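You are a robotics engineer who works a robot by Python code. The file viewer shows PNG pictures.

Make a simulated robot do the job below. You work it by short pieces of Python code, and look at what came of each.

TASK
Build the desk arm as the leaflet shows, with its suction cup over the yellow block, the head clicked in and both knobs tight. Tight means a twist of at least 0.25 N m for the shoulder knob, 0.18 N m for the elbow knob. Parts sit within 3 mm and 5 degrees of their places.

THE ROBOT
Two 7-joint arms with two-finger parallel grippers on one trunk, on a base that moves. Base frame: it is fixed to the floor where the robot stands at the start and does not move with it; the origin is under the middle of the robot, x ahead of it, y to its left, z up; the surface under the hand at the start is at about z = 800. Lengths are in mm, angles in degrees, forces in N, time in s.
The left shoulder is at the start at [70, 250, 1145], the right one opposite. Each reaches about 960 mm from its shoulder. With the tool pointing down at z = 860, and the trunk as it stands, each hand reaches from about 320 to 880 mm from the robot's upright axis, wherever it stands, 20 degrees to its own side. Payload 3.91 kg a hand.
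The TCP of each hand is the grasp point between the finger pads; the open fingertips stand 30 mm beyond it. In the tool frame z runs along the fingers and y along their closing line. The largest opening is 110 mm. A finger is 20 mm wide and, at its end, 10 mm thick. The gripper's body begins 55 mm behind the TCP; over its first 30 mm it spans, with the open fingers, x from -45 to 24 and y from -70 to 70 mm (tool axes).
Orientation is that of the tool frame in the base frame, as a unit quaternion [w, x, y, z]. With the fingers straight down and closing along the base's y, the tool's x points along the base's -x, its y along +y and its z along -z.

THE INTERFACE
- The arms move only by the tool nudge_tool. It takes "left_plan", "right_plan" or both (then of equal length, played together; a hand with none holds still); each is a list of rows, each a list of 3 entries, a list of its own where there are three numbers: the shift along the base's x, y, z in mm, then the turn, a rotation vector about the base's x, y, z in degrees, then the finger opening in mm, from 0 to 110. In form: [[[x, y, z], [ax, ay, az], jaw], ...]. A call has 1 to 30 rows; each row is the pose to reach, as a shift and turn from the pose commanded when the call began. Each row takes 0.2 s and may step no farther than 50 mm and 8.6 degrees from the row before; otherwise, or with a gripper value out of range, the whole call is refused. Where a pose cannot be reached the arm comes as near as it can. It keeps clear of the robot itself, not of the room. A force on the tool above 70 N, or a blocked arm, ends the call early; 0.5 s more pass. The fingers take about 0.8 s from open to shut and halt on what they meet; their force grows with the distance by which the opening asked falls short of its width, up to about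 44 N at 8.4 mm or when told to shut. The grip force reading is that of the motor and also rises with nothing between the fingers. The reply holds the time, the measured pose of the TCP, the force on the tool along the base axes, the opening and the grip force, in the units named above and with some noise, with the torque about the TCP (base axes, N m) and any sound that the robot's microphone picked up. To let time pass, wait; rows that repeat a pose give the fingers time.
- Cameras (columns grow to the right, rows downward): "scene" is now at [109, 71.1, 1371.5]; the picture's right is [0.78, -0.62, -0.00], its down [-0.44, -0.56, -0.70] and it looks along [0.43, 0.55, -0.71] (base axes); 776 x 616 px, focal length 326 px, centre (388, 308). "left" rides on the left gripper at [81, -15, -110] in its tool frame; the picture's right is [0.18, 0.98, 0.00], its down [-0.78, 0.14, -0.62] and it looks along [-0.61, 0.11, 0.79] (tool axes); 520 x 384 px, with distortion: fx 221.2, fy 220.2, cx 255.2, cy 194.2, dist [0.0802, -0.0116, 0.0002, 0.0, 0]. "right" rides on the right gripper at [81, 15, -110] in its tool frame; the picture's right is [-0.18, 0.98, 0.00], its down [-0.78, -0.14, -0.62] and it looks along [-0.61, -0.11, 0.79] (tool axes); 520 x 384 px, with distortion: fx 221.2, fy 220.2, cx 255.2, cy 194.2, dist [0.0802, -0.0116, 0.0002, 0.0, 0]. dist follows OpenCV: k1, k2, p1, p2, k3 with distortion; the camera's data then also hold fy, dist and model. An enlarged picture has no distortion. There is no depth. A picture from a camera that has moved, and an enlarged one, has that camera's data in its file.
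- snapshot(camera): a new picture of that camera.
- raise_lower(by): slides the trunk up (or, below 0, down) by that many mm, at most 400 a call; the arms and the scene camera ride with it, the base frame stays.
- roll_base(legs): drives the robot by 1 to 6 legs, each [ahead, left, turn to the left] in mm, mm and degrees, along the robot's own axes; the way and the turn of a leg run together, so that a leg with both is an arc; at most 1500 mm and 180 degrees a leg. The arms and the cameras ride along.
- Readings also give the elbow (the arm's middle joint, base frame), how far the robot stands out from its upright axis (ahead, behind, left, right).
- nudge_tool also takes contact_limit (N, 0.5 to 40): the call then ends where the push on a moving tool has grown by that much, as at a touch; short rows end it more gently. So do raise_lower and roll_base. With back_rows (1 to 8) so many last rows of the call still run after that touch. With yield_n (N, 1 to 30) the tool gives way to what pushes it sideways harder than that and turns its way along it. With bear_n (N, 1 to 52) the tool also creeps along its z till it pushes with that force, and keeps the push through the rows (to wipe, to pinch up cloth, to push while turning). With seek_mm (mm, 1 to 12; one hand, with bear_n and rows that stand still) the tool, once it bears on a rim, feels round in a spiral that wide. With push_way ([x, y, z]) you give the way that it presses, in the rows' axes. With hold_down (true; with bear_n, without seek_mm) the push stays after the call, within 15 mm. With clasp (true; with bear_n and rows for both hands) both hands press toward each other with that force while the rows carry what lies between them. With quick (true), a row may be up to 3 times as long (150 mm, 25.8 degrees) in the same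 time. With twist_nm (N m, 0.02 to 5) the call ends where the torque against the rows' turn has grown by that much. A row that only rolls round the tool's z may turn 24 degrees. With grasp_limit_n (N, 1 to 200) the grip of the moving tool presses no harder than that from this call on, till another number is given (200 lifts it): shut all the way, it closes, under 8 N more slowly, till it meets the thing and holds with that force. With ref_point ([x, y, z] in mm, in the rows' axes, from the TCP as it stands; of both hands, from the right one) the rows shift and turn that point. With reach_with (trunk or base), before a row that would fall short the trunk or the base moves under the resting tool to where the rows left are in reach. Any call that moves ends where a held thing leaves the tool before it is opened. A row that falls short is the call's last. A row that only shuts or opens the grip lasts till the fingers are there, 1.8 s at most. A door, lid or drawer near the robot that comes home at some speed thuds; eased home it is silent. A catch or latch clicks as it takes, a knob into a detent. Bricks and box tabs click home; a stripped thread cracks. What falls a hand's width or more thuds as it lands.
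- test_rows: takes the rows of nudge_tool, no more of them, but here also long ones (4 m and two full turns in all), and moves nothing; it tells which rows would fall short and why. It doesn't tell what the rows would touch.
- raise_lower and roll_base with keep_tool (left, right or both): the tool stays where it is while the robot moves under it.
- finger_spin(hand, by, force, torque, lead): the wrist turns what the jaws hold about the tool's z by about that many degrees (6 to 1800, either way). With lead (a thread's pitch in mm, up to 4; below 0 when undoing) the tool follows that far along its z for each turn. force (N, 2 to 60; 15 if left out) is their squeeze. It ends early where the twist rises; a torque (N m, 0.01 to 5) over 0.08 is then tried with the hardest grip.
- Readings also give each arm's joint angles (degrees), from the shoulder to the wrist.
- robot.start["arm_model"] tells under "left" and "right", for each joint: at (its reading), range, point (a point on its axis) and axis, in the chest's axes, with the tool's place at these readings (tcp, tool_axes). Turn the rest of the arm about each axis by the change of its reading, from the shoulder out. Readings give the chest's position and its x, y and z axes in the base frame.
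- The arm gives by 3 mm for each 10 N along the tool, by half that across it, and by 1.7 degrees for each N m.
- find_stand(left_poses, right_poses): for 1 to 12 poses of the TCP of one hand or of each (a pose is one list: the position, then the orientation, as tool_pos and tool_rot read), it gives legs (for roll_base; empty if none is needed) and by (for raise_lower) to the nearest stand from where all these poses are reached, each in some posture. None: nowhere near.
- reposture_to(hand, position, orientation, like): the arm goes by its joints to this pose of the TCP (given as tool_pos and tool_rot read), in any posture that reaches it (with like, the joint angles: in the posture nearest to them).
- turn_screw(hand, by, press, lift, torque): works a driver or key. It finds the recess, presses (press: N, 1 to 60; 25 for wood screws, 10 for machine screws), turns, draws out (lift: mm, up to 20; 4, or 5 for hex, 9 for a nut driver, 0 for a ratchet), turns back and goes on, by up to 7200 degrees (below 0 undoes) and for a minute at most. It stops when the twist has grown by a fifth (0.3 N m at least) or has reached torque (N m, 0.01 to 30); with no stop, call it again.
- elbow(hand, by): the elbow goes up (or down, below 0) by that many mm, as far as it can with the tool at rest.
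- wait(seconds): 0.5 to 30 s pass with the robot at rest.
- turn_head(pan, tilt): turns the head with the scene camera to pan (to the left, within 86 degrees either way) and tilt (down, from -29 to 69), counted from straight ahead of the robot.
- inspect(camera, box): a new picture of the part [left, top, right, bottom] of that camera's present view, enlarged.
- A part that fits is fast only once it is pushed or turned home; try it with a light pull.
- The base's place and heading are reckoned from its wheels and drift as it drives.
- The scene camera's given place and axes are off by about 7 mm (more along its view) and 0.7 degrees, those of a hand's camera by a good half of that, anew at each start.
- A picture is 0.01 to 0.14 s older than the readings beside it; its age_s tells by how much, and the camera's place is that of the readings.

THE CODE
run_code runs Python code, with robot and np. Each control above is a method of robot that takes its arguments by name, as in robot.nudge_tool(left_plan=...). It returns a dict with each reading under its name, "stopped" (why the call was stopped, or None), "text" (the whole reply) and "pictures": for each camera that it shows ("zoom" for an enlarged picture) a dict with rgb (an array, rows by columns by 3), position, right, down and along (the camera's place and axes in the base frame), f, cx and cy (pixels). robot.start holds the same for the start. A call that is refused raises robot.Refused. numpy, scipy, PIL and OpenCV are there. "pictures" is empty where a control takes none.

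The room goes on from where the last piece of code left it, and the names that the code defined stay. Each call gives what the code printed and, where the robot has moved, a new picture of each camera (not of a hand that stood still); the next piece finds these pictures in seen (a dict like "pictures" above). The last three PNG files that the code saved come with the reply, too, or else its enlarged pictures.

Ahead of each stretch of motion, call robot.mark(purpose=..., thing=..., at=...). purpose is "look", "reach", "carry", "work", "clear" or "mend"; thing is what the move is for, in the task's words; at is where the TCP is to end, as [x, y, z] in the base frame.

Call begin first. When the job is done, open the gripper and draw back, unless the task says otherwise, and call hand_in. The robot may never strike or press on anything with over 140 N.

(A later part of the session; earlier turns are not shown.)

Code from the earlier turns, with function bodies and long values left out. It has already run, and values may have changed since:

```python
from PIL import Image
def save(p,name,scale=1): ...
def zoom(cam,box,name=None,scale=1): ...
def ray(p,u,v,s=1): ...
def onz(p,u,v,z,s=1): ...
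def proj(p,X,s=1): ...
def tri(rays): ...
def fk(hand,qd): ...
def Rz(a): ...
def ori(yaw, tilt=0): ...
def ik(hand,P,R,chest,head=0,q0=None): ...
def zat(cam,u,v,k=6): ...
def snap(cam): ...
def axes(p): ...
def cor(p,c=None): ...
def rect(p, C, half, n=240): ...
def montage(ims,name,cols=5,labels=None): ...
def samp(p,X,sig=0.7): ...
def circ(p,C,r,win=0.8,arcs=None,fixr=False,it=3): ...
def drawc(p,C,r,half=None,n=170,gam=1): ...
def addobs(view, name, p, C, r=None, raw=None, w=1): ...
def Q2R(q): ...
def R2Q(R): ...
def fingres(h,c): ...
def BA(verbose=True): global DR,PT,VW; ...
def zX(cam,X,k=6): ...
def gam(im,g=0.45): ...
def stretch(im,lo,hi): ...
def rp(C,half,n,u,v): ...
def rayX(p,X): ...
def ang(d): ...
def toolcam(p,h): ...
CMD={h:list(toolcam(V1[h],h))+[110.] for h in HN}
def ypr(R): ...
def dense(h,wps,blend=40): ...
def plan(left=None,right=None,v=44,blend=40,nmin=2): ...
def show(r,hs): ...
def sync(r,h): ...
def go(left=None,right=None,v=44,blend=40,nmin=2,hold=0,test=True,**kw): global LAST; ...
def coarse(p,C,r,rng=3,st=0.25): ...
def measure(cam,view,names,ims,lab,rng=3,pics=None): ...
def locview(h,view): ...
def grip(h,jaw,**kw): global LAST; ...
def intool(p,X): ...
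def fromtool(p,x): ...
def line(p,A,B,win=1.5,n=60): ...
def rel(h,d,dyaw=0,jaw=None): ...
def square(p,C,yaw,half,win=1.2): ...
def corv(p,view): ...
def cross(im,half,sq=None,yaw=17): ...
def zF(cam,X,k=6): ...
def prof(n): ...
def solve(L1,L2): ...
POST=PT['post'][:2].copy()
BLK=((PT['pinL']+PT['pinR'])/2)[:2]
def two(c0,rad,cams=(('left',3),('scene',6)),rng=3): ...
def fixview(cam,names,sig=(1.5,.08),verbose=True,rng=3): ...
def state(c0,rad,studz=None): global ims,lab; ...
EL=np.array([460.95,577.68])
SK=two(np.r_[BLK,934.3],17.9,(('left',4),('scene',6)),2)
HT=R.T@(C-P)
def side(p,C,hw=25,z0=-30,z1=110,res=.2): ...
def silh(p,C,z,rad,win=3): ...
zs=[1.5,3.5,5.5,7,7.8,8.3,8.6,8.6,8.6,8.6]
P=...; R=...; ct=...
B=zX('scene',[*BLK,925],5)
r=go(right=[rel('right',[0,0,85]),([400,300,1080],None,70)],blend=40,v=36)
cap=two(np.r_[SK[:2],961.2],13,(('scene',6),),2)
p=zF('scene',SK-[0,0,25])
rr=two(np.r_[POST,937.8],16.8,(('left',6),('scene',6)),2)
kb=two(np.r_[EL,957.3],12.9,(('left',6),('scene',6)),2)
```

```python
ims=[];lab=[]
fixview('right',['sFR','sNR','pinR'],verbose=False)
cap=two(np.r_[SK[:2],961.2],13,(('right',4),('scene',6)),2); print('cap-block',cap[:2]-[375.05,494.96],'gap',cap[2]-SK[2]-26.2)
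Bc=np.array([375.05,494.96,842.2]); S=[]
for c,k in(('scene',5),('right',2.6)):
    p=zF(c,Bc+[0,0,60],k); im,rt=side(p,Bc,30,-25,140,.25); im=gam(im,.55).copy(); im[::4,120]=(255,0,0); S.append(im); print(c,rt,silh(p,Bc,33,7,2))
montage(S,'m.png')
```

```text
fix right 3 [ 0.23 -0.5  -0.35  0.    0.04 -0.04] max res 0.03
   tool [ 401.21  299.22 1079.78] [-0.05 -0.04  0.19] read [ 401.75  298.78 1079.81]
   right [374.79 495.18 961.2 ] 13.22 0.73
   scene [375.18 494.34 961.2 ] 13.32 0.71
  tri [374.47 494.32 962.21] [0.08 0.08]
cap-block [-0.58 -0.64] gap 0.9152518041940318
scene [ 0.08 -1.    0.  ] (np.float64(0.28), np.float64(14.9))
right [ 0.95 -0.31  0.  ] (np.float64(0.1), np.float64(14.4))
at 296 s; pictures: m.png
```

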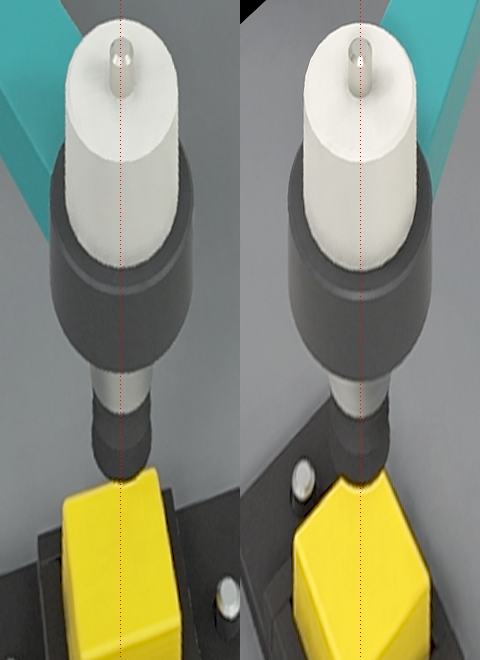

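```python
S=[]
for c,k in(('scene',6),('right',4)):
    p=zF(c,SK,k); a0=ang(p['position']-SK); d=(SK-p['position']); tn=np.hypot(*d[:2])/-d[2]; u=d[:2]/np.hypot(*d[:2])
    a=circ(p,SK,14,1.2,arcs=[(a0-60,a0+60)],fixr=True); b=circ(p,SK,17.92,.7,arcs=[(a0-110,a0+110)],fixr=True)
    print(c,a,b,'apparent gap',((a[0]-b[0])[:2]@u)/tn); S.append(gam(rect(p,SK,25,300),.55))
montage(S,'m.png')
```

```text
scene (array([375.19, 494.69, 935.1 ]), 14, 1.0) (array([374.54, 494.63, 935.1 ]), 17.92, 0.9459459459459459) apparent gap 0.8901012408180217
right (array([374.99, 495.06, 935.1 ]), 14, 1.0) (array([374.74, 494.41, 935.1 ]), 17.92, 0.990909090909091) apparent gap 0.9475079011111318
at 296 s; pictures: m.png
```

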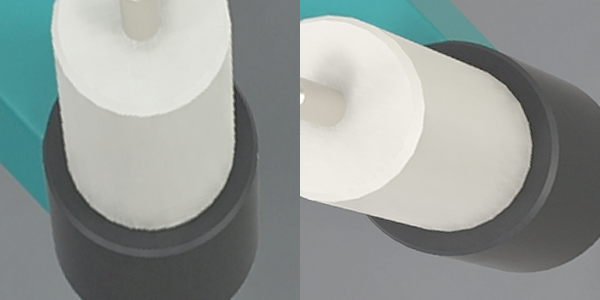

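Request:
hand_in()

```text
Handed in.
```

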